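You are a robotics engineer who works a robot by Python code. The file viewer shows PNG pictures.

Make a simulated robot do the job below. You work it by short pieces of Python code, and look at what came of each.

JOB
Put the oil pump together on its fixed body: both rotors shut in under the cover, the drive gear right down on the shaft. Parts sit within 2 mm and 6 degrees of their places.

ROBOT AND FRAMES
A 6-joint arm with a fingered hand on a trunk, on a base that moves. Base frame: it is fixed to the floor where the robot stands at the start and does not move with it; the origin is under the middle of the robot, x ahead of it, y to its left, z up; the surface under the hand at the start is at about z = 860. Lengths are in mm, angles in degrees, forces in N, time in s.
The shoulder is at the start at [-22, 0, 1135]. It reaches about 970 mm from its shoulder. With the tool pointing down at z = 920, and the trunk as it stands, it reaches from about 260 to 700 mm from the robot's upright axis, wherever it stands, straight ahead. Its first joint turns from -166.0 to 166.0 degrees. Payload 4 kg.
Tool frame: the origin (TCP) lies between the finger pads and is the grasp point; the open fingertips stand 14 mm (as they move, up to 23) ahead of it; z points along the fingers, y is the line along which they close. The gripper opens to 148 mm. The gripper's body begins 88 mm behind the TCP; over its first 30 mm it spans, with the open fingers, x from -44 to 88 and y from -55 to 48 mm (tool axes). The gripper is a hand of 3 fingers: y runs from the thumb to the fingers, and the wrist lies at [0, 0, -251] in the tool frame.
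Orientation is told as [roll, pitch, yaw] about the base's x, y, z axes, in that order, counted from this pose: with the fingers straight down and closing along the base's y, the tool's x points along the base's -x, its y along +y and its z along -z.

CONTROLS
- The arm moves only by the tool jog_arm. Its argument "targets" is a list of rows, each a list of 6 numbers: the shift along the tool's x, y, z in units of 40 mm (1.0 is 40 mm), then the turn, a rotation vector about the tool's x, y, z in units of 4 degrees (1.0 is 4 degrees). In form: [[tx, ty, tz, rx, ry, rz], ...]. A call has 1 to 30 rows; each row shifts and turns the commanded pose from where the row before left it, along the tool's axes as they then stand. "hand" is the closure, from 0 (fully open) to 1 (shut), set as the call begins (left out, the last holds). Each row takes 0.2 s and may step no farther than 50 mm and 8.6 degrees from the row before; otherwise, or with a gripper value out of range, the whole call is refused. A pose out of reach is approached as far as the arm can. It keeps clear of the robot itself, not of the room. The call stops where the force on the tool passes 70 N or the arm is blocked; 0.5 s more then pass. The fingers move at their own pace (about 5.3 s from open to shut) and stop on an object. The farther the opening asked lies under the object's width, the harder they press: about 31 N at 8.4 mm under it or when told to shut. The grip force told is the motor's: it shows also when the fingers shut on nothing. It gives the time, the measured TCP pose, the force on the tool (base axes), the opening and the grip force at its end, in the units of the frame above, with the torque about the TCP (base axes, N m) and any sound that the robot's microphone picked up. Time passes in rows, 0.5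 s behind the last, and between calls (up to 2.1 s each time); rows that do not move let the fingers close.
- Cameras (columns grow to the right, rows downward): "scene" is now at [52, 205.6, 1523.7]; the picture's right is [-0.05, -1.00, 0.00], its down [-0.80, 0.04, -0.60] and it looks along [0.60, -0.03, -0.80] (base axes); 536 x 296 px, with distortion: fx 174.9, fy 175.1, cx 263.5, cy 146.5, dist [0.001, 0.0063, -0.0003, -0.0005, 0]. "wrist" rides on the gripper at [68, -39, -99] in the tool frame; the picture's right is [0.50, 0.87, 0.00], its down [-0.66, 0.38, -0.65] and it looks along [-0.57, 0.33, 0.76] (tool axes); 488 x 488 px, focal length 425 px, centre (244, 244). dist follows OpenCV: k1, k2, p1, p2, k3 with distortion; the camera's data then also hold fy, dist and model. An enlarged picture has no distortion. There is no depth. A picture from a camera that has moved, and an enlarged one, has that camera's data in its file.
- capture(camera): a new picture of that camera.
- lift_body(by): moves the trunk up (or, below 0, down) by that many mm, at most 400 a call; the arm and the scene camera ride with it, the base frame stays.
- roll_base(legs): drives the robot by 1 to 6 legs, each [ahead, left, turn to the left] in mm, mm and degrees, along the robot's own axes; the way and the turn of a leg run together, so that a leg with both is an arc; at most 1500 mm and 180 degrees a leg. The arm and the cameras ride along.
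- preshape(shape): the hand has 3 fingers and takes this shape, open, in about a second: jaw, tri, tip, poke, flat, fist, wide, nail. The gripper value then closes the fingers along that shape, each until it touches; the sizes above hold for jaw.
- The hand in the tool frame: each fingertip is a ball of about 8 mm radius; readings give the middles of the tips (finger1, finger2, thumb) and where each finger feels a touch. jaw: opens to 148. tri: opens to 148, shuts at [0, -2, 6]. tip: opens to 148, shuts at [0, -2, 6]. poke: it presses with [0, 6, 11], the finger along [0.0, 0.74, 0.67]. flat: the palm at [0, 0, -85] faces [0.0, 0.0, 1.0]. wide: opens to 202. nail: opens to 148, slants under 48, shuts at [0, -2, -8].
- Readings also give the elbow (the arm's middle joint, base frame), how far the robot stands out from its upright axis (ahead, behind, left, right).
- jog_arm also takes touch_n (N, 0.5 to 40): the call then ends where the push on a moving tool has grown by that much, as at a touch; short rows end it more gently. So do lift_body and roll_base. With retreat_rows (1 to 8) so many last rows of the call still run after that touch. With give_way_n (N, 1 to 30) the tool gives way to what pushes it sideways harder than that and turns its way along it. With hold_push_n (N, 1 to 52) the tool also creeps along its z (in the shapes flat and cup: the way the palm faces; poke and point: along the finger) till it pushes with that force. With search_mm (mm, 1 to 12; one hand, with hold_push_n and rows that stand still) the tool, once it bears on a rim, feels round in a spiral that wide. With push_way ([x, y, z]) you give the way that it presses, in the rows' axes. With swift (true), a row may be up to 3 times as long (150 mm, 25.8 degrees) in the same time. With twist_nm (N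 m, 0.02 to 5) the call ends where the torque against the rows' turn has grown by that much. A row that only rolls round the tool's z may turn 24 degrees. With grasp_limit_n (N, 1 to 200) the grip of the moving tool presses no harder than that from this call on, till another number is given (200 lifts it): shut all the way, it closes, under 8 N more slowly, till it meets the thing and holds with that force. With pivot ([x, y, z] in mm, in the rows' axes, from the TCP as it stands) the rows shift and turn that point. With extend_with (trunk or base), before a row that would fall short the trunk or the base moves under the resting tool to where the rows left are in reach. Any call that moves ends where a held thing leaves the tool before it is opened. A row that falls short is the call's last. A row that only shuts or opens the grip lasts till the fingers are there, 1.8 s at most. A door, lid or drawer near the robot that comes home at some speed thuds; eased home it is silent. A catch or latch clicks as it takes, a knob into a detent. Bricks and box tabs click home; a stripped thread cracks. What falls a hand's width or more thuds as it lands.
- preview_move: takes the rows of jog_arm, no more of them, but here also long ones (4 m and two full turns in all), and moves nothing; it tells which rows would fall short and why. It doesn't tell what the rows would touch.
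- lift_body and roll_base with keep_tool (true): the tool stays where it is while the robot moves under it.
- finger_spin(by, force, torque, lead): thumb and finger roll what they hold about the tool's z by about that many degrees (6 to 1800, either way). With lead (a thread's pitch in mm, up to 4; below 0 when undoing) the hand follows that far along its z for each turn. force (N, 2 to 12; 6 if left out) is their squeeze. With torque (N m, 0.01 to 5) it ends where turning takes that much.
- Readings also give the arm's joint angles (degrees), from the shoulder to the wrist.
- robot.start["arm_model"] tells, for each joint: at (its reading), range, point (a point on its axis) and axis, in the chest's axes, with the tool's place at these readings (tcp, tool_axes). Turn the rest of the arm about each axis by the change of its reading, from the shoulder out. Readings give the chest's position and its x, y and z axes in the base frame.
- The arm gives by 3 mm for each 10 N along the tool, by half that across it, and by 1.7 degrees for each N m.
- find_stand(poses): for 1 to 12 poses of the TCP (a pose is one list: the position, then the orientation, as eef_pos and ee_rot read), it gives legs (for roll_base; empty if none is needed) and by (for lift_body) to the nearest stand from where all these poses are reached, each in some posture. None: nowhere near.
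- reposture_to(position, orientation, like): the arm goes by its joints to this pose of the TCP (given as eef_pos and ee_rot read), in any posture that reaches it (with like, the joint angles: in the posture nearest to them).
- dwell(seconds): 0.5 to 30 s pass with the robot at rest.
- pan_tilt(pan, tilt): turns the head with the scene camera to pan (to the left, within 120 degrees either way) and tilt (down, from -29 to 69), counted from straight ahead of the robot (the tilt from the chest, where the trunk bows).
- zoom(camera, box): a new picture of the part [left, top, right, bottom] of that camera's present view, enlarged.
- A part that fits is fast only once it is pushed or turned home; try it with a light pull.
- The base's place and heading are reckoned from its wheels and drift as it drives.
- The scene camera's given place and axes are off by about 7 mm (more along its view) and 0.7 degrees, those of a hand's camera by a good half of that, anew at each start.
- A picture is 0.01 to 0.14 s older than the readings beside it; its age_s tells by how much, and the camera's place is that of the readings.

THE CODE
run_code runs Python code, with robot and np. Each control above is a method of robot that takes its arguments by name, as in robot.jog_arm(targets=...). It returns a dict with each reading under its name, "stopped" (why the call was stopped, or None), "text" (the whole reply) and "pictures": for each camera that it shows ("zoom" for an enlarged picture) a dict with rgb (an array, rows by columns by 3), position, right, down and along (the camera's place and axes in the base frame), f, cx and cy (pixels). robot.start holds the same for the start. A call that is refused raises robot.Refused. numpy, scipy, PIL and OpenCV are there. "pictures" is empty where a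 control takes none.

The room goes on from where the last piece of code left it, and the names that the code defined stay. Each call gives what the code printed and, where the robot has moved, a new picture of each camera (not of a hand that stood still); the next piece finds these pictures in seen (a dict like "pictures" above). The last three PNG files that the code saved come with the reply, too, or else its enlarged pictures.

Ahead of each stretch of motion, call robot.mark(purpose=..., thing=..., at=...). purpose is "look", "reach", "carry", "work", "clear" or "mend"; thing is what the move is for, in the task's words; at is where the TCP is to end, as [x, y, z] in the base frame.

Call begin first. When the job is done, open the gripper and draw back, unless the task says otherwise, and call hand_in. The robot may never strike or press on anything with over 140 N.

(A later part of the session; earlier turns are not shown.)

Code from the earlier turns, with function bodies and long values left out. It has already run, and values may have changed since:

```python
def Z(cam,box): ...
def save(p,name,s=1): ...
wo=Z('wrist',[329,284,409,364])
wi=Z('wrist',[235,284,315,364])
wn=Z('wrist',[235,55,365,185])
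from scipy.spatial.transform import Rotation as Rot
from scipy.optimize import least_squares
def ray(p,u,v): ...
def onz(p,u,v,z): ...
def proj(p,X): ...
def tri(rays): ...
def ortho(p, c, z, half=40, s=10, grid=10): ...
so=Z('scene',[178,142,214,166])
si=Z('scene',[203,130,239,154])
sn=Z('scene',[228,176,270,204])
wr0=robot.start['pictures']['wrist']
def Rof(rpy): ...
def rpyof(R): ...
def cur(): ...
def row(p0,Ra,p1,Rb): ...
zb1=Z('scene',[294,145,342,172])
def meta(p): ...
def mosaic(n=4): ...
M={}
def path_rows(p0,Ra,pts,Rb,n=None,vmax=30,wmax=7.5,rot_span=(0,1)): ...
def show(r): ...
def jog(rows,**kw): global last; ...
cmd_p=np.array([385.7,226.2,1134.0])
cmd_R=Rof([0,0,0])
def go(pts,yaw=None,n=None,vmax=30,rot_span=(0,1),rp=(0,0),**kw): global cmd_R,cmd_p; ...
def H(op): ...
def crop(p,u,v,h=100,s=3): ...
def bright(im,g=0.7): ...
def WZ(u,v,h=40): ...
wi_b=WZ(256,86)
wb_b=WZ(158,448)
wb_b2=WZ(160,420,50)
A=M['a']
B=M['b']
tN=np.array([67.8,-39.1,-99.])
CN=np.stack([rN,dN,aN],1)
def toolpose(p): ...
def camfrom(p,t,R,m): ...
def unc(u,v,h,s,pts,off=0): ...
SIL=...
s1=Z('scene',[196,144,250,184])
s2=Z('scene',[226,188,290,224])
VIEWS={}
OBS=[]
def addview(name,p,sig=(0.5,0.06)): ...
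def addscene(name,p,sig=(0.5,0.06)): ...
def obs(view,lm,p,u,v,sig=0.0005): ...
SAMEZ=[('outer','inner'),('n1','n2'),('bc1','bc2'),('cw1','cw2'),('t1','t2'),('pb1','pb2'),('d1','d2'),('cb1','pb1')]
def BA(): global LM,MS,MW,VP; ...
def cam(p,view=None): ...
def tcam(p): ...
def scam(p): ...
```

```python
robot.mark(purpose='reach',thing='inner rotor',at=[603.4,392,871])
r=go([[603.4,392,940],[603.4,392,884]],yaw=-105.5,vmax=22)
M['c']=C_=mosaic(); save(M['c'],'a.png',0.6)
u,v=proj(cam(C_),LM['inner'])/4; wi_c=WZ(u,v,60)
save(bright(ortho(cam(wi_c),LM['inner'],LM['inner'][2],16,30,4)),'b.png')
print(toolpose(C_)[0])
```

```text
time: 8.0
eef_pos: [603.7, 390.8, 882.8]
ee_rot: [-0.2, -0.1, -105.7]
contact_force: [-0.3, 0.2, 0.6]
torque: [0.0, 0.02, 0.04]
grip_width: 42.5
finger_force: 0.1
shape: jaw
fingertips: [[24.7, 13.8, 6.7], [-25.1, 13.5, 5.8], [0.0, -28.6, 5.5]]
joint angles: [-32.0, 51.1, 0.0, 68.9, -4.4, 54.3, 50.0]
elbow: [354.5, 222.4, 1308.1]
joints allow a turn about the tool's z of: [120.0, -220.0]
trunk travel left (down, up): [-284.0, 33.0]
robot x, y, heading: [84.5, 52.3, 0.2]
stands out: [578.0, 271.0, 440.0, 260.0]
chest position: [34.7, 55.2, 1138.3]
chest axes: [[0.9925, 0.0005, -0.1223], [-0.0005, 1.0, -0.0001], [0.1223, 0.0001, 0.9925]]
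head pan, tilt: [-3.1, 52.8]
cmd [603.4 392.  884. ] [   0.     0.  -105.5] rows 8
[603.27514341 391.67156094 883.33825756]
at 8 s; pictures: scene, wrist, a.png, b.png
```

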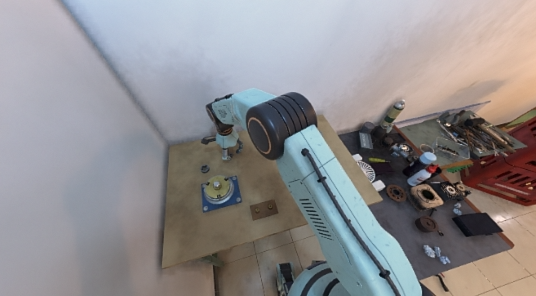

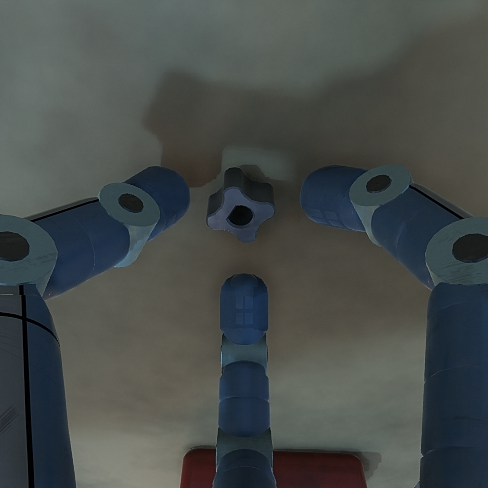

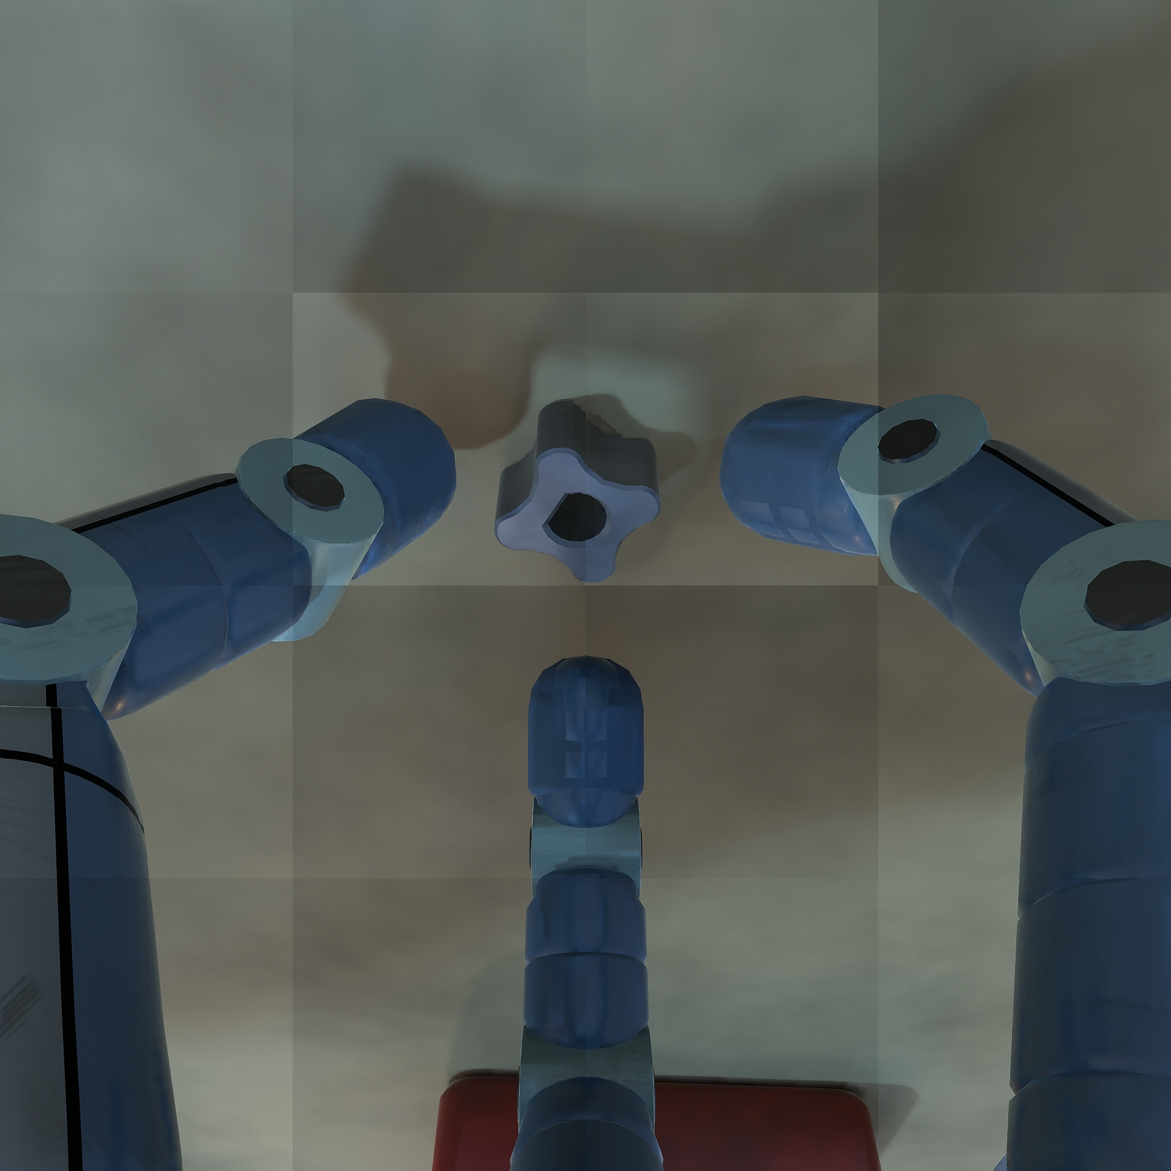

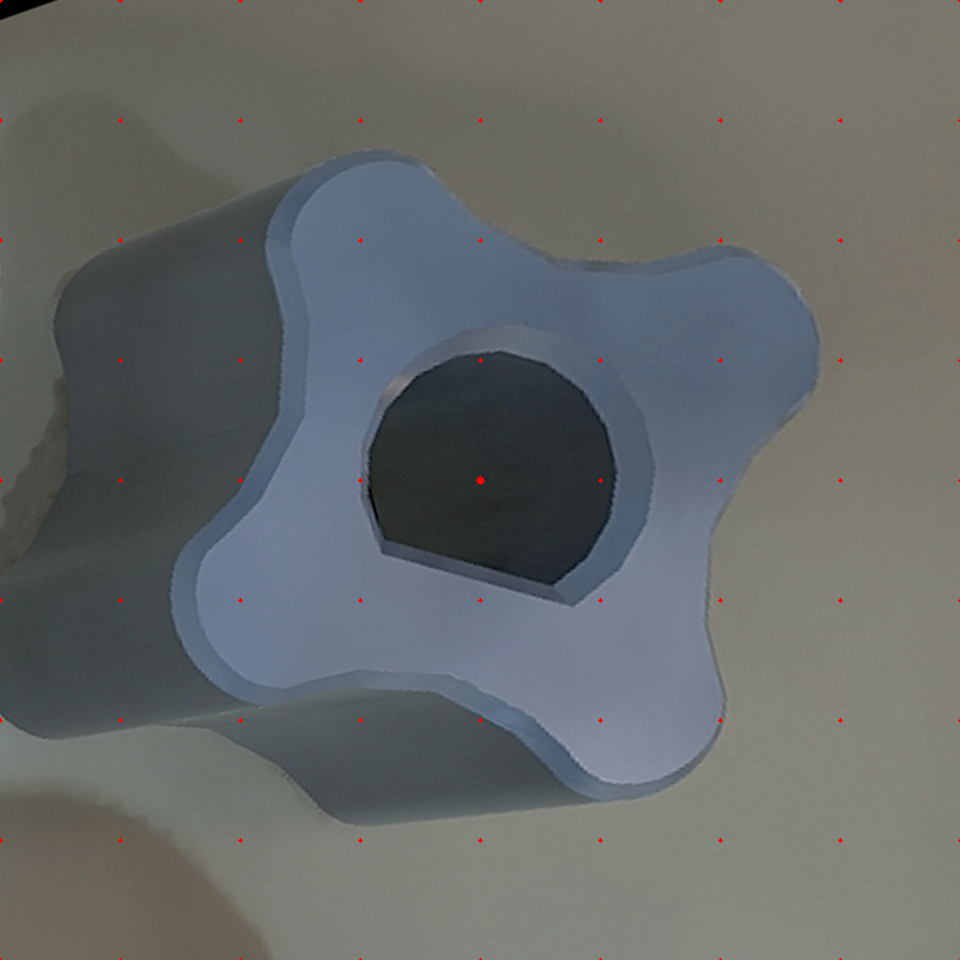

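```python
def o2w(c,z,half,s,x,y): return np.array([c[0]+half-y/s,c[1]+half-x/s,z])
c0=LM['inner'].copy()
qB=cam(wi_b,'B'); qC=cam(wi_c)
OBS[:]=[o for o in OBS if o[:2]!=('B','inner')]
addview('C',C_)
for v,q,pts in (('B',qB,[(493,481),(366,562),(558,614)]),('C',qC,[(508,471),(382,552),(574,605)])):
    for l,xy in zip(('inner','if1','if2'),pts): obs(v,l,q,*proj(q,o2w(c0,c0[2],16,30,*xy)),0.0003)
SAMEZ+=[('inner','if1'),('inner','if2')]
def tipres(m,e):
    res=[]
    for p,c,pts in SIL:
        q=camfrom(p,np.zeros(3),np.eye(3),m); X=c+np.r_[c[:2]/np.linalg.norm(c[:2])*e[1],e[2]]
        res+=[(np.linalg.norm(np.cross(X-q['position'],ray(q,*uv)[1]))-8.5-e[0])/0.5 for uv in pts]
    return res+[e[0]/1,e[1]/0.7,e[2]/1.2]
EXTRA=lambda L,x:[]
def BA(verbose=True):
    global MW,MS,LM,VP
    vs=list(VIEWS); ls=sorted({o[1] for o in OBS})
    def cams(x):
        out={}
        for i,v in enumerate(vs):
            V=VIEWS[v]; e=x[12+6*i:18+6*i]; t=V['t']+e[:3]; R=Rot.from_rotvec(e[3:],degrees=True).as_matrix()@V['R']
            if V['kind']=='w': out[v]=(t+R@(tN+x[:3]),R@Rot.from_rotvec(x[3:6],degrees=True).as_matrix()@CN,t,R)
            else: out[v]=(t+R@x[6:9],R@Rot.from_rotvec(x[9:12],degrees=True).as_matrix(),t,R)
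        return out
    n0=12+6*len(vs); x0=np.zeros(n0+3*len(ls)+3); C=cams(x0)
    for j,l in enumerate(ls):
        rs=[(C[o[0]][0],C[o[0]][1]@np.array([o[2],o[3],1])/np.linalg.norm([o[2],o[3],1])) for o in OBS if o[1]==l]
        x0[n0+3*j:n0+3*j+3]=tri(rs)[0] if len(rs)>1 else rs[0][0]+rs[0][1]*(880-rs[0][0][2])/rs[0][1][2]
    sg=np.r_[[3]*3,[.35]*3,[4,4,7],[.5]*3,np.concatenate([[VIEWS[v]['sig'][0]]*3+[VIEWS[v]['sig'][1]]*3 for v in vs])]
    def f(x):
        C=cams(x); L=dict(zip(ls,x[n0:-3].reshape(-1,3))); res=[]
        for v,l,a,b,s in OBS:
            q=C[v][1].T@(L[l]-C[v][0]); res+=[(q[0]/q[2]-a)/s,(q[1]/q[2]-b)/s]
        res+=[(L[a][2]-L[b][2])/0.1 for a,b in SAMEZ]
        return np.r_[res,x[:n0]/sg,tipres(x[:6],x[-3:]),EXTRA(L,x)]
    s=least_squares(f,x0,loss='soft_l1',f_scale=2); x=s.x; sd=np.sqrt(np.diag(np.linalg.pinv(s.jac.T@s.jac)))
    MW,MS=x[:6],x[6:12]; LM=dict(zip(ls,x[n0:-3].reshape(-1,3))); VP=cams(x)
    print('wrist',MW.round(2),sd[:6].round(2),'\nscene',MS.round(2),sd[6:12].round(2),'cost',s.cost,'tip',x[-3:].round(2))
    for i,v in enumerate(vs): print(v,x[12+6*i:18+6*i].round(2))
    if verbose:
        for j,l in enumerate(ls): print(l,LM[l].round(2),sd[n0+3*j:n0+3*j+3].round(2))
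    print('big',[(OBS[i//2][:2],round(e,1)) for i,e in enumerate(s.fun[:2*len(OBS)]) if abs(e)>2.5])
BA()
t,R=VP['C'][2:]; print('rotor top in tool',R.T@(LM['inner']-t))
```

```text
wrist [ 5.78 -4.63 -0.4   0.29  0.57 -0.17] [0.83 0.67 1.51 0.13 0.09 0.15] 
scene [-3.58 -1.97 -9.03  0.08 -0.09  0.57] [2.24 2.63 2.94 0.2  0.17 0.16] cost 25.01516194823095 tip [0.36 0.57 0.35]
W0 [ 0.49  1.39 -0.05  0.02  0.    0.04]
A [-0.25 -0.55 -0.31 -0.03  0.02  0.01]
B [ 0.23  0.22  0.17 -0.01 -0.01 -0.01]
S0 [ 0.81  0.5  -0.04  0.03 -0.06 -0.01]
S1 [-0.19 -0.07  0.06 -0.    0.02 -0.  ]
C [-0.1  -0.07  0.09 -0.   -0.    0.  ]
bc1 [360.92 308.83 865.05] [0.85 0.81 1.73]
bc2 [381.24 212.56 865.05] [0.85 0.73 1.73]
cb1 [480.37 372.29 870.77] [0.6  0.69 1.37]
cw1 [480.39 372.42 866.5 ] [0.59 0.69 1.35]
cw2 [387.07 352.48 866.5 ] [0.79 0.77 1.35]
d1 [541.03  30.92 908.96] [0.92 1.08 1.44]
d2 [565.49 -15.14 908.95] [1.05 1.22 1.44]
if1 [598.08 397.28 870.44] [0.42 0.74 1.46]
if2 [596.35 390.95 870.42] [0.41 0.73 1.46]
inner [600.75 393.11 870.42] [0.42 0.73 1.45]
n1 [339.49 279.49 878.55] [0.88 0.8  1.8 ]
n2 [349.95 231.09 878.55] [0.88 0.74 1.8 ]
outer [535.4  502.32 870.42] [0.79 1.03 1.46]
pb1 [513.42  46.03 870.77] [0.85 1.01 1.37]
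pb2 [567.62  57.27 870.75] [0.84 1.01 1.37]
shaft [550.55   5.8  928.08] [1.   1.34 1.47]
t1 [728.29 214.59 885.41] [1.4  1.5  1.83]
t2 [743.24 135.98 885.41] [1.6  1.59 1.83]
big [(('S1', 'cb1'), np.float64(-3.1))]
rotor top in tool [ 0.82635061 -2.68959338 13.0159755 ]
at 8 s; pictures: none, as the robot has not moved
```

```python
tgt=cmd_p+cmd_R@np.array([0.7,0,13.5]); pa=cmd_p.copy()
rows=[[0.35/40,0,3.5/40,0,0,0]]*2+[[0,0,1.5/40,0,0,0]]+[[0,0,0.8/40,0,0,0]]*7
r=jog(rows,touch_n=2.5,hand=H(32)); show(r)
w=WZ(244,244,110); save(bright(w['rgb']),'a.png',2); print(toolpose(w)[0])
```

```text
time: 9.8
eef_pos: [604.1, 391.7, 874.9]
ee_rot: [-0.2, 0.0, -105.7]
contact_force: [-1.0, -0.9, 2.1]
torque: [-0.02, -0.03, 0.0]
grip_width: 31.7
finger_force: 0.1
shape: jaw
fingertips: [[19.8, 11.2, 6.2], [-21.8, 11.8, 6.2], [-0.4, -24.6, 6.3]]
touch: [[19.2, 11.8, 15.2], [-19.7, 12.8, 15.4], [-0.1, -25.9, 14.7]]
joint angles: [-32.0, 52.0, 0.0, 68.7, -4.5, 53.6, 50.1]
elbow: [356.7, 226.1, 1301.7]
joints allow a turn about the tool's z of: [120.0, -220.0]
trunk travel left (down, up): [-284.0, 33.0]
robot x, y, heading: [84.5, 52.3, 0.2]
stands out: [578.0, 271.0, 441.0, 260.0]
chest position: [32.7, 54.4, 1138.8]
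chest axes: [[0.9925, 0.0005, -0.1221], [-0.0005, 1.0, 0.0001], [0.1221, 0.0, 0.9925]]
head pan, tilt: [-3.1, 52.8]
stopped in row 6: the force on the tool changed by as much as was asked; the commanded pose now lies on the row's line, as far along as the tool got
[603.56922762 392.52627593 875.02864643]
at 10 s; pictures: scene, wrist, a.png
```

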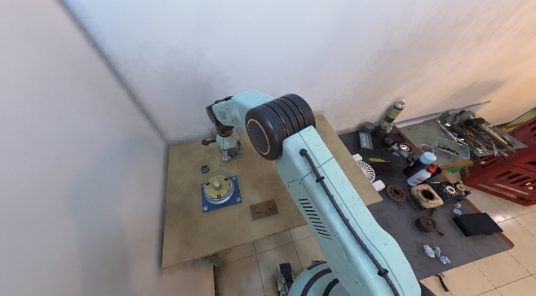

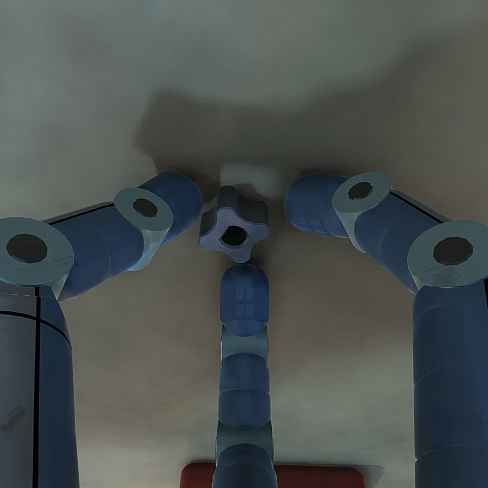

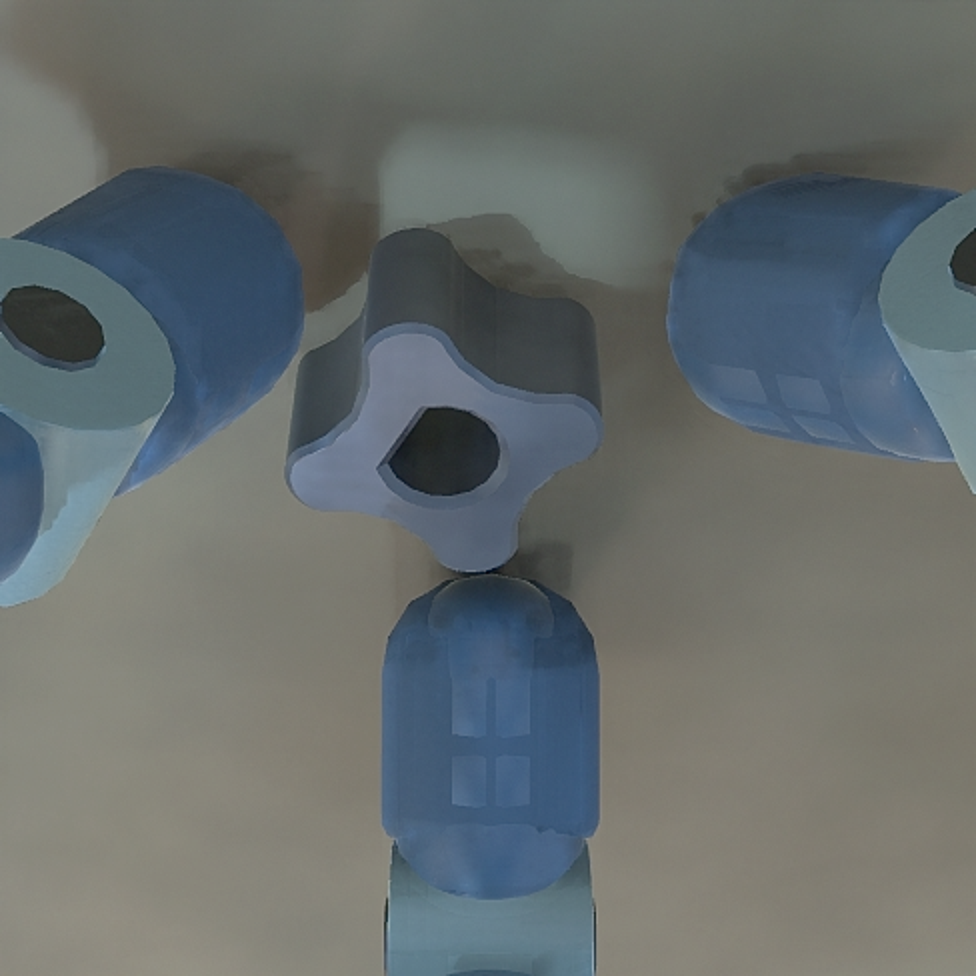

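```python
r=jog([[0,0,-1.3/40,0,0,0]],hand=H(28)); print(r['eef_pos'],r['fingertips'],r.get('touch'))
r=jog([[0]*6],hand=1.0,grasp_limit_n=12); show(r)
w=WZ(244,244,110); save(bright(w['rgb']),'a.png',2); print(toolpose(w)[0])
```

```text
[602.5, 392.3, 875.5] [[14.7, 9.0, 5.2], [-16.4, 9.2, 5.1], [-0.2, -19.8, 4.9]] None
time: 11.5
eef_pos: [602.5, 392.3, 875.3]
ee_rot: [-0.2, -0.1, -105.7]
contact_force: [-0.1, 0.5, 0.1]
mean force: [0.23, -0.24, 0.57]
torque: [0.0, 0.01, 0.0]
grip_width: 17.1
finger_force: 11.9
shape: jaw
fingertips: [[15.2, 6.1, 6.1], [-13.1, 8.0, 6.0], [-0.2, -15.8, 4.7]]
touch: [[8.6, 4.7, 5.9], [-8.4, 4.8, 6.3], [0.3, -11.6, 4.8]]
joint angles: [-32.1, 51.8, 0.0, 69.0, -4.5, 53.5, 50.1]
elbow: [356.8, 223.6, 1301.5]
joints allow a turn about the tool's z of: [120.0, -220.0]
trunk travel left (down, up): [-284.0, 33.0]
robot x, y, heading: [84.5, 52.4, 0.2]
stands out: [578.0, 271.0, 441.0, 260.0]
chest position: [32.9, 54.6, 1138.8]
chest axes: [[0.9925, 0.0005, -0.1223], [-0.0005, 1.0, 0.0], [0.1223, 0.0001, 0.9925]]
head pan, tilt: [-3.1, 52.8]
[602.79497536 392.2264131  874.98838011]
at 12 s; pictures: scene, wrist, a.png
```

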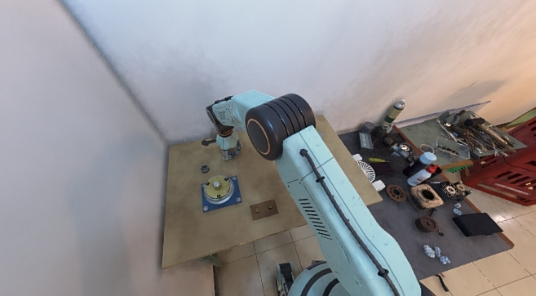

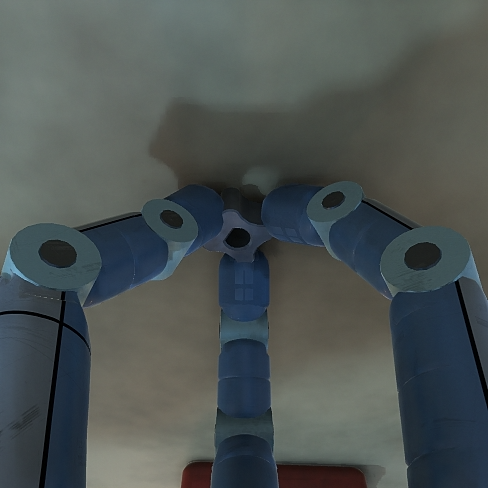

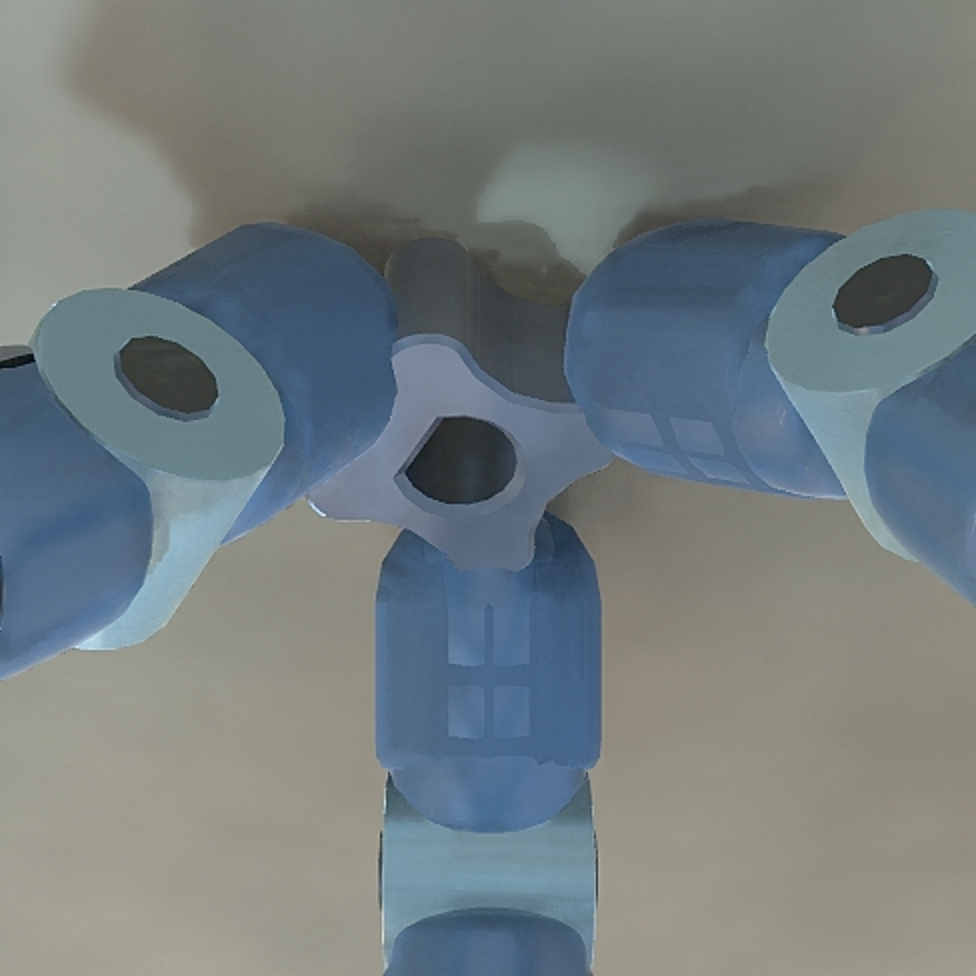

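```python
EXTRA=lambda L,x:[(L['inner'][2]-872)/0.5]
BA(False); print({k:LM[k].round(2) for k in ('inner','outer','shaft','d1','d2')})
w_in0=WZ(238,232,45)
a=ortho(cam(wb_b,'B'),LM['shaft'],LM['shaft'][2],8,30,4); b=ortho(scam(zb1),LM['shaft'],LM['shaft'][2],8,30,4)
save(np.hstack([a,b]),'a.png')
save(bright(ortho(cam(w_in0),LM['inner'],LM['inner'][2],16,30,4)),'b.png')
```

```text
wrist [ 5.99 -4.83 -1.44  0.25  0.54 -0.19] [0.81 0.65 1.13 0.12 0.09 0.15] 
scene [ -3.45  -2.33 -10.2    0.11  -0.12   0.57] [2.23 2.63 2.74 0.2  0.17 0.16] cost 25.543833781763936 tip [ 0.35  0.63 -0.43]
W0 [ 0.54  1.45  0.01  0.02 -0.    0.05]
A [-0.19 -0.45 -0.25 -0.02  0.01  0.01]
B [ 0.15  0.24  0.19  0.   -0.01 -0.02]
S0 [ 0.81  0.49 -0.04  0.03 -0.06 -0.  ]
S1 [-0.18 -0.07  0.07 -0.    0.02 -0.  ]
C [-0.09 -0.16  0.17 -0.   -0.    0.  ]
big [(('S1', 'cb1'), np.float64(-3.2))]
{'inner': array([600.67, 393.38, 871.83]), 'outer': array([535.3 , 502.57, 871.83]), 'shaft': array([550.54,   6.  , 929.36]), 'd1': array([541.03,  31.14, 910.25]), 'd2': array([565.49, -14.94, 910.25])}
at 12 s; pictures: a.png, b.png
```

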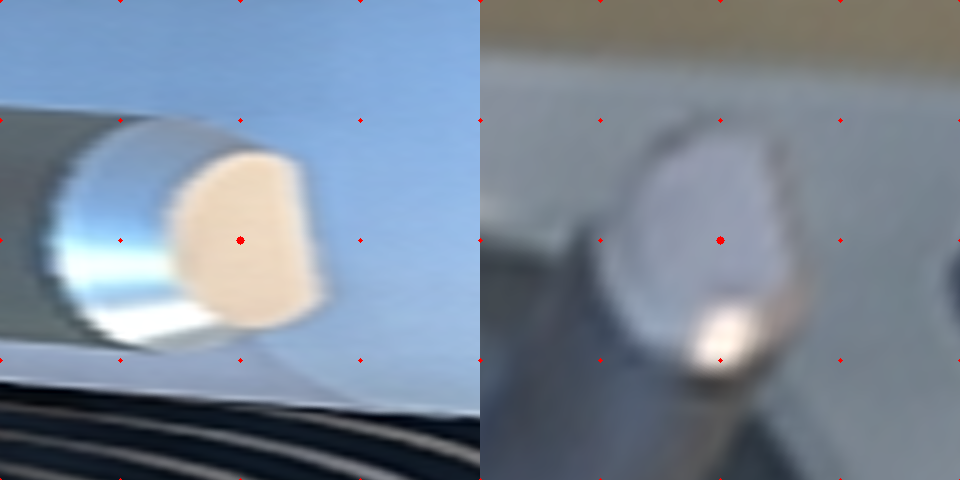

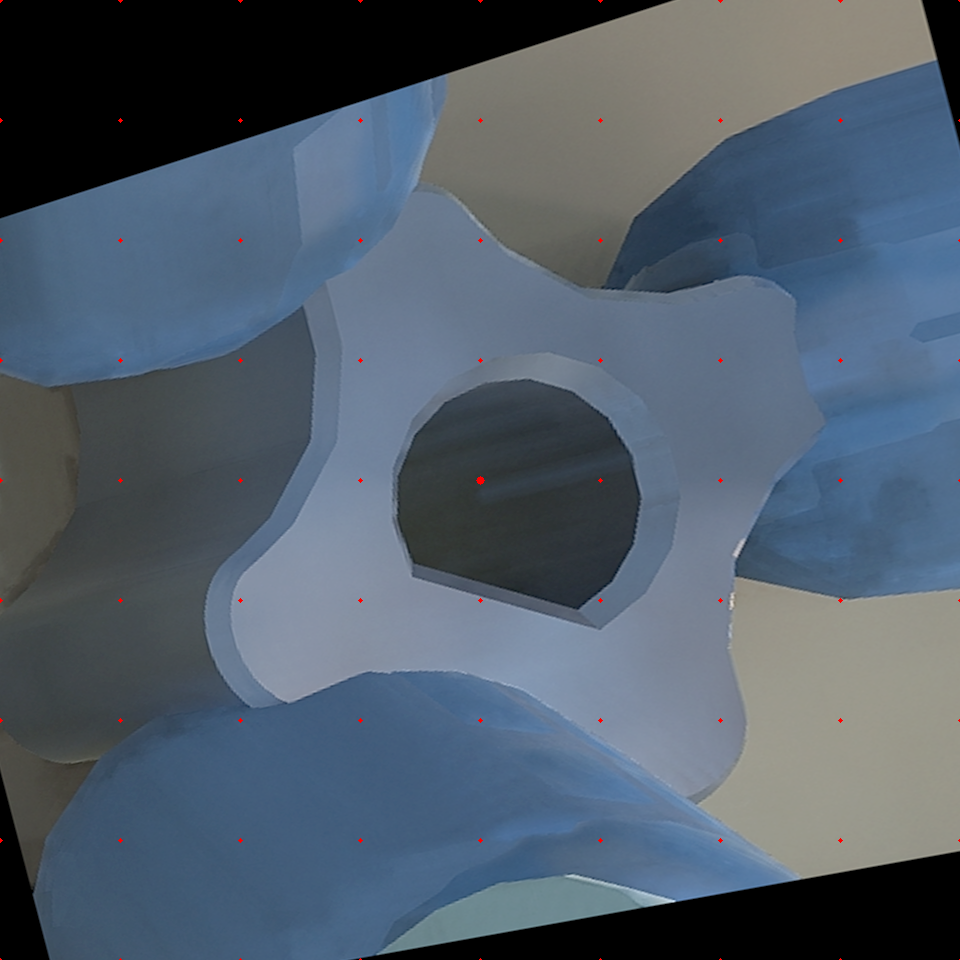

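```python
cmd_p=np.array([603.2,392.4,875.6])
Rb=Rof([0,0,11.5]); T=np.array([550.5,5.5,985])-Rb@np.array([-0.3,-2.3,0])
robot.mark(purpose='carry',thing='inner rotor',at=[float(T[0]),float(T[1]),918])
r=go([[603.2,392.4,1010],[T[0],T[1]+20,1015],T],yaw=11.5,n=25,rot_span=(0.12,1))
M['d']=D_=mosaic(); save(M['d'],'a.png',0.6)
print(toolpose(D_)[0])
```

```text
time: 16.8
eef_pos: [549.3, 8.0, 984.5]
ee_rot: [0.0, 0.1, 11.2]
contact_force: [-0.4, 0.3, 0.2]
torque: [0.04, 0.02, 0.0]
grip_width: 17.3
finger_force: 11.9
shape: jaw
fingertips: [[13.9, 7.3, 4.9], [-12.7, 6.6, 5.9], [-0.2, -15.8, 4.7]]
touch: [[8.5, 3.8, 5.3], [-8.6, 4.8, 5.9], [-0.2, -11.7, 5.0]]
joint angles: [5.8, 21.4, 0.0, 105.2, 1.0, 46.4, -107.7]
elbow: [273.9, 39.5, 1449.5]
joints allow a turn about the tool's z of: [280.0, -60.0]
trunk travel left (down, up): [-284.0, 33.0]
robot x, y, heading: [84.5, 52.3, 0.2]
stands out: [516.0, 271.0, 338.0, 260.0]
chest position: [32.9, 54.5, 1138.8]
chest axes: [[0.9925, 0.0005, -0.1223], [-0.0005, 1.0, 0.0], [0.1223, 0.0001, 0.9925]]
head pan, tilt: [-3.1, 52.8]
cmd [549.74747634   7.69401644 985.        ] [ 0.   0.  11.5] rows 25
[549.11231309   6.85112224 984.89363243]
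at 17 s; pictures: scene, wrist, a.png
```

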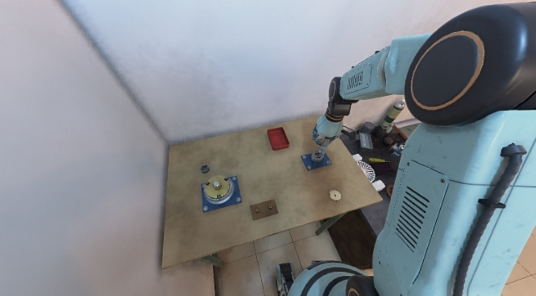

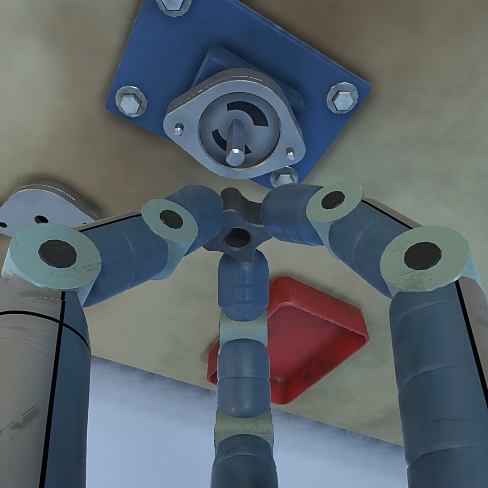

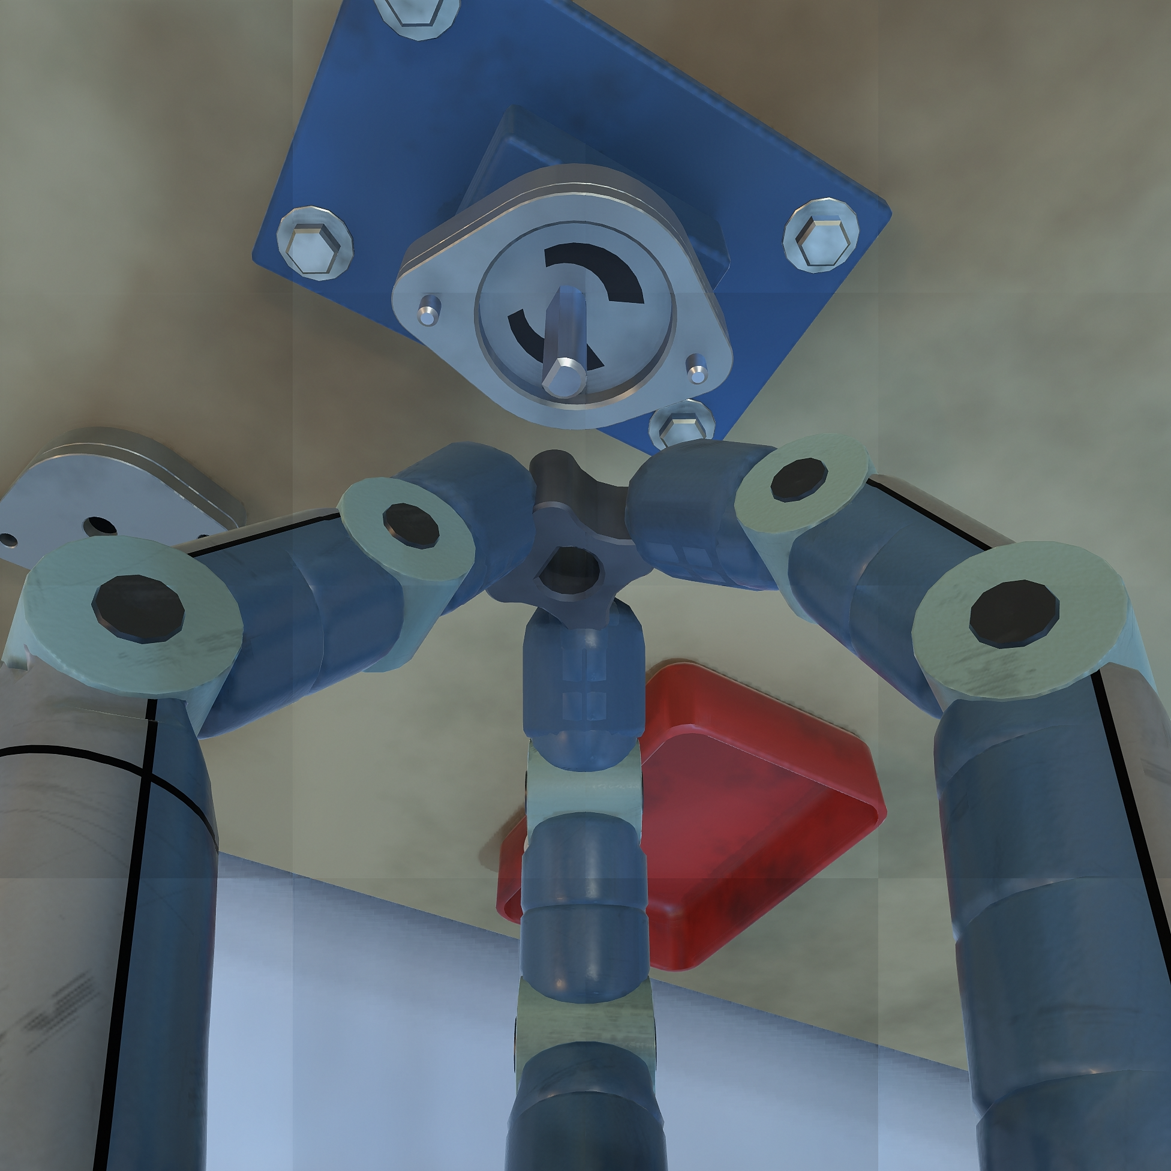

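```python
wb_d=WZ(235,125,80); ws_d=WZ(236,138,40); w_in1=WZ(238,232,45)
save(crop(D_,940,510,300,2.4),'a.png')
save(np.hstack([crop(D_,525,405,80,3),crop(D_,1370,395,80,3),crop(D_,1135,715,80,3)]),'b.png')
sd1=Z('scene',[296,134,344,170]); save(sd1,'c.png',2)
```

```text
at 17 s; pictures: a.png, b.png, c.png
```

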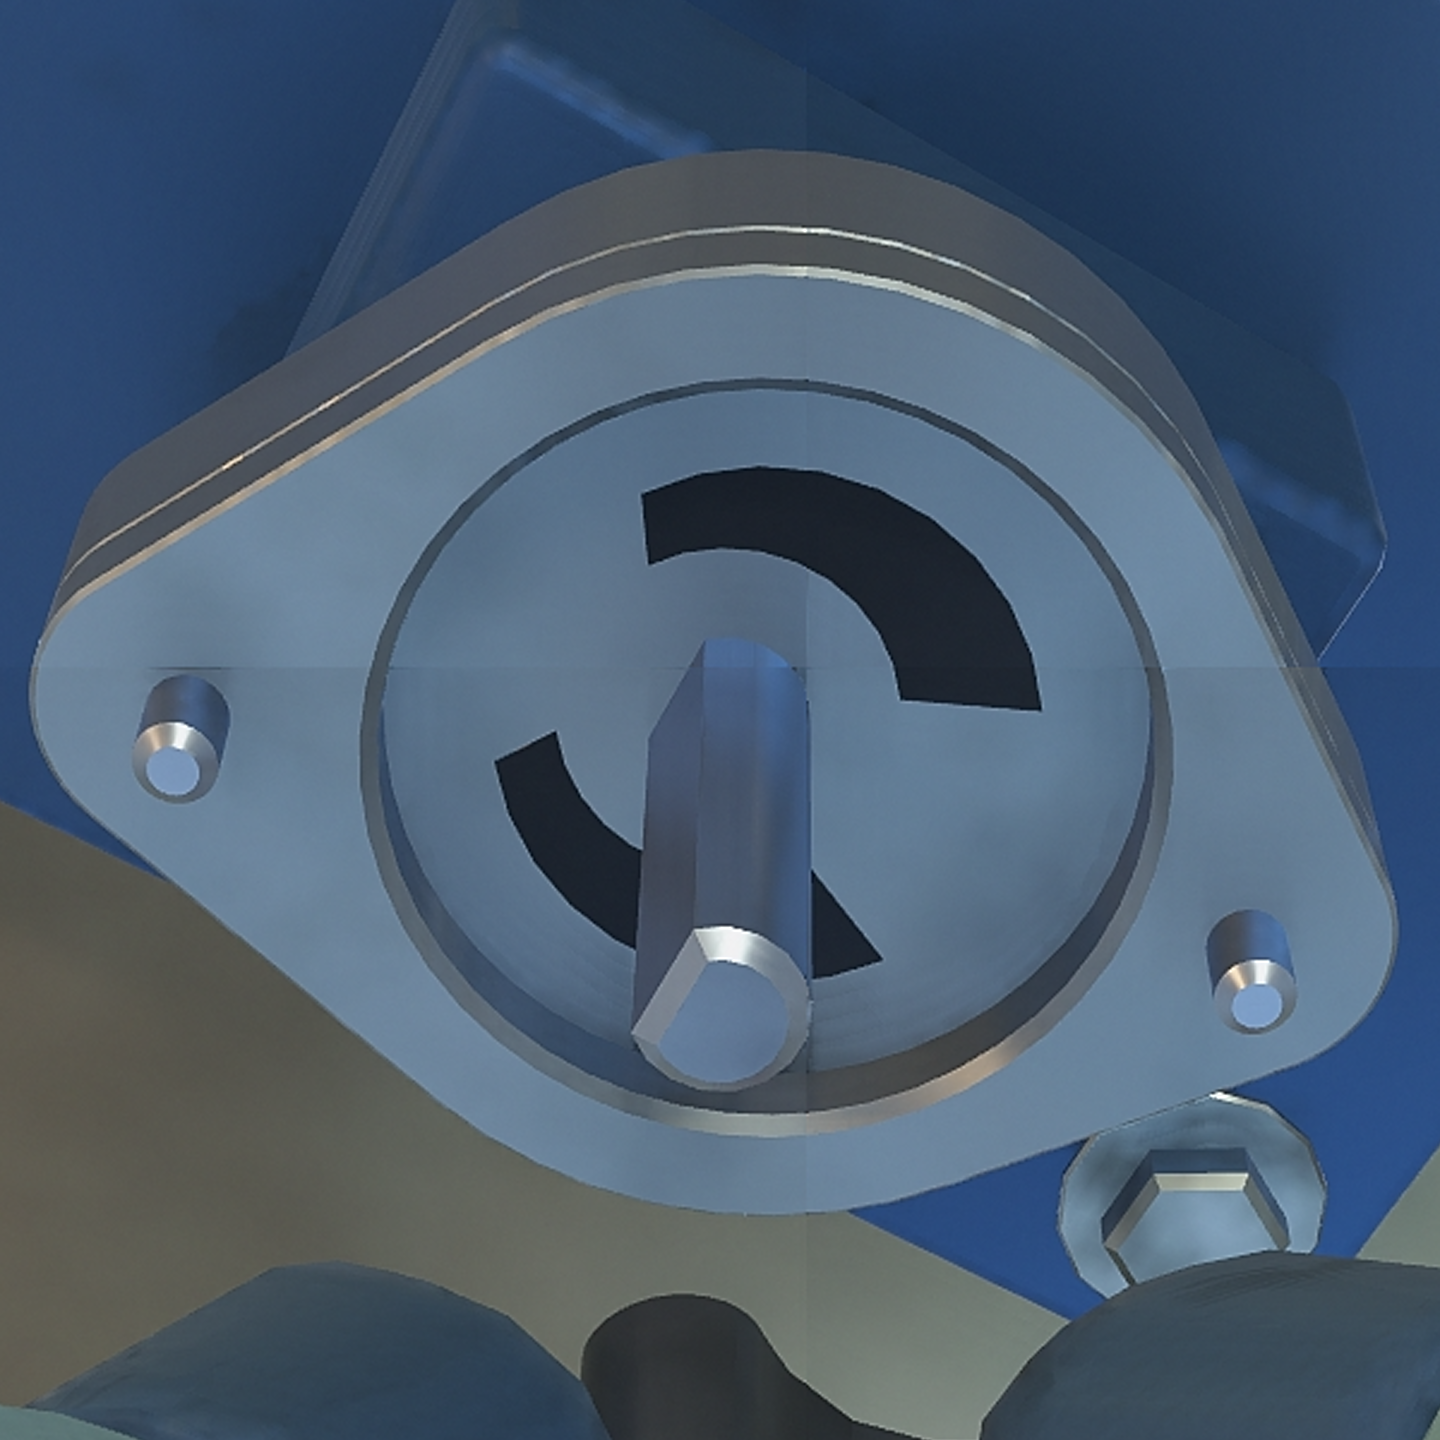

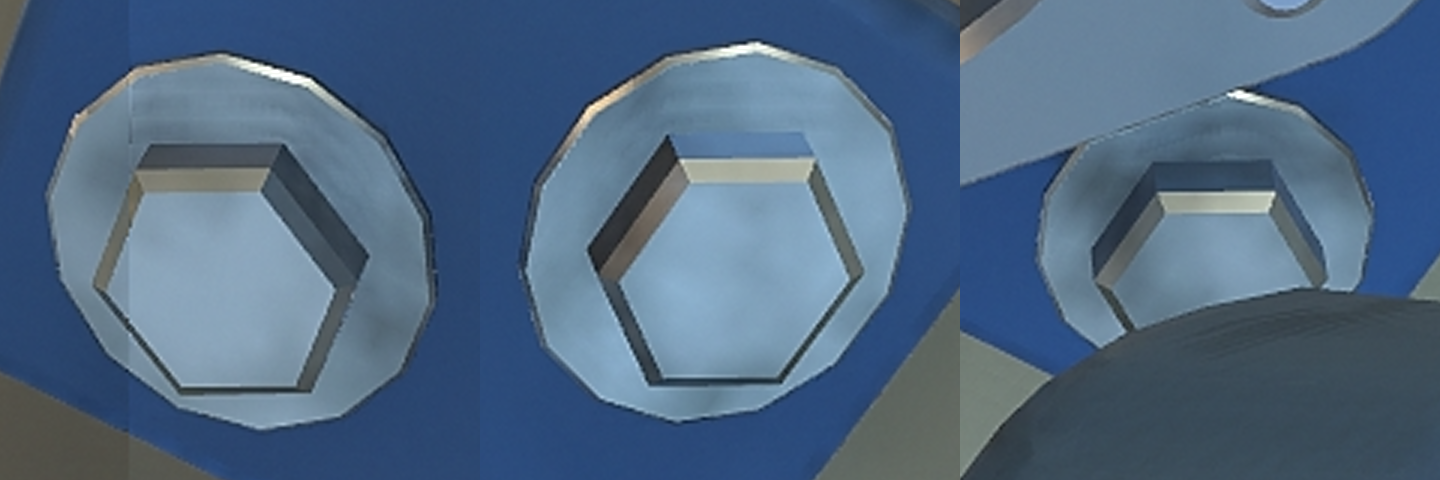

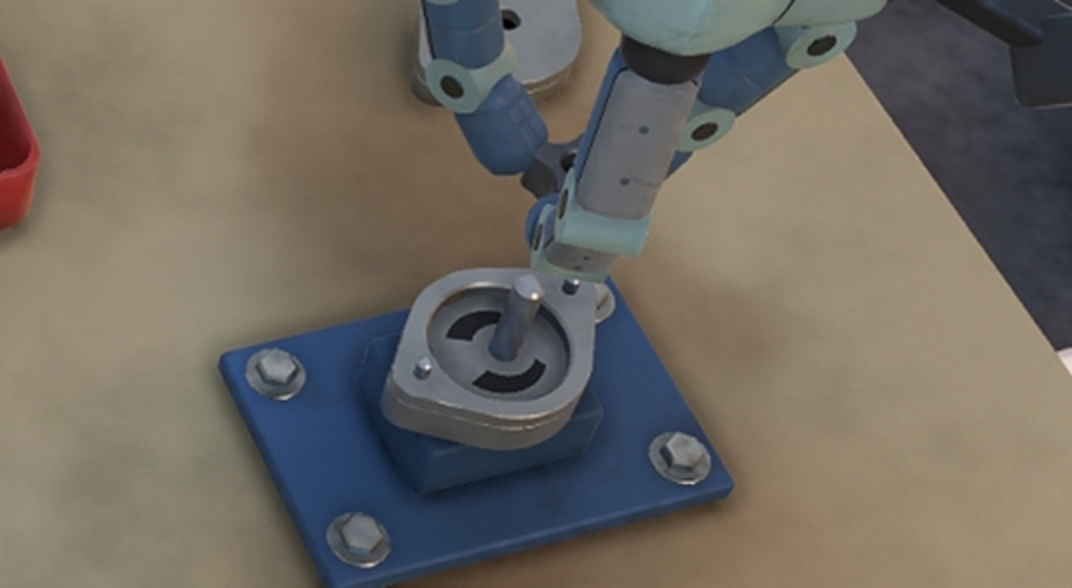

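```python
qB=cam(wb_b,'B'); uvs=proj(qB,o2w(LM['shaft'],LM['shaft'][2],8,30,255,240))
OBS[:]=[o for o in OBS if o[:2]!=('B','shaft')]; obs('B','shaft',qB,*uvs)
addview('D',D_); addscene('S2',sd1)
for l,xy in dict(d2=(172,770),d1=(1257,1005),shaft=(724,1021)).items(): obs('D',l,D_,*unc(940,510,300,2.4,[xy])[0],.0003)
obs('D','pb3',D_,*unc(525,405,80,3,[(220.8,289.5)])[0],.0003); obs('D','pb1',D_,*unc(1370,395,80,3,[(734.5,279)],480)[0],.0003); obs('D','pb2',D_,*unc(1135,715,80,3,[(1211.5,286.5)],960)[0],.0005)
obs('B','pb3',wb_b2,811/2,757/2)
for l,xy in dict(pb2=(277,367),pb1=(360,533),d1=(425,362),shaft=(529,286)).items(): obs('S2',l,sd1,xy[0]/2,xy[1]/2,.0008)
obs('D','t1',D_,682/.6,969/.6,.004)
SAMEZ+=[('pb1','pb3')]
BA()
t,R=VP['D'][2:]; print('shaft in tool',R.T@(LM['shaft']-t), rpyof(R))
save(ortho(cam(ws_d,'D'),LM['shaft'],LM['shaft'][2],8,50,4),'a.png')
save(ortho(cam(wb_d,'D'),LM['shaft'],904,35,16,5),'b.png')
t0,R0_=toolpose(w_in0); zt=(R0_.T@(LM['inner']-t0))[2]; print(zt)
save(np.hstack([bright(ortho(tcam(w_in0),[0,-2],3.3,12,30,4)),bright(ortho(tcam(w_in1),[0,-2],3.3,12,30,4))]),'c.png')
```

```text
wrist [ 6.73 -5.41 -2.83  0.29  0.55 -0.34] [0.73 0.53 0.96 0.09 0.07 0.1 ] 
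scene [ -3.52  -2.36 -13.85   0.15  -0.07   0.4 ] [2.1  2.54 2.27 0.19 0.15 0.11] cost 29.491738911101056 tip [ 0.43  0.93 -0.53]
W0 [ 0.37  0.71  0.32 -0.   -0.01  0.03]
A [-0.11 -0.79 -0.15 -0.03  0.   -0.  ]
B [ 0.32 -0.02  0.13  0.01 -0.01  0.02]
S0 [ 0.7   0.39 -0.    0.02 -0.05  0.  ]
S1 [-0.15  0.03  0.07  0.01  0.02  0.  ]
C [ 0.01  0.06 -0.02 -0.   -0.    0.  ]
D [-0.31  0.39  0.12  0.01  0.01 -0.  ]
S2 [-0.01 -0.08 -0.01 -0.01  0.   -0.01]
bc1 [360.14 308.4  866.21] [0.79 0.69 1.28]
bc2 [380.81 211.76 866.2 ] [0.81 0.54 1.28]
cb1 [479.86 372.36 872.14] [0.56 0.6  0.59]
cw1 [479.89 372.49 867.85] [0.56 0.6  0.59]
cw2 [386.23 352.24 867.86] [0.73 0.68 0.6 ]
d1 [542.01  29.43 910.49] [0.56 0.58 0.63]
d2 [566.83 -16.94 910.47] [0.6  0.68 0.63]
if1 [598.06 397.87 871.78] [0.4  0.61 0.5 ]
if2 [596.33 391.49 871.77] [0.39 0.6  0.5 ]
inner [600.76 393.67 871.77] [0.39 0.6  0.49]
n1 [338.7  278.91 879.7 ] [0.81 0.66 1.39]
n2 [349.35 230.31 879.7 ] [0.83 0.56 1.39]
outer [534.73 503.03 871.77] [0.66 0.93 0.5 ]
pb1 [514.16  44.51 872.13] [0.6  0.57 0.59]
pb2 [568.66  56.17 872.12] [0.53 0.56 0.6 ]
pb3 [588.95 -37.22 872.15] [0.64 0.74 0.6 ]
shaft [551.53   4.   929.73] [0.58 0.63 0.65]
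t1 [729.36 214.77 886.65] [1.06 1.1  1.07]
t2 [744.83 135.78 886.65] [1.34 1.41 1.07]
big [(('S1', 'cb1'), np.float64(-3.0))]
shaft in tool [-2.10363147 -3.72451083 55.27471532] [ 0.01638202  0.0642096  11.23619771]
3.2230221602380245
at 17 s; pictures: a.png, b.png, c.png
```

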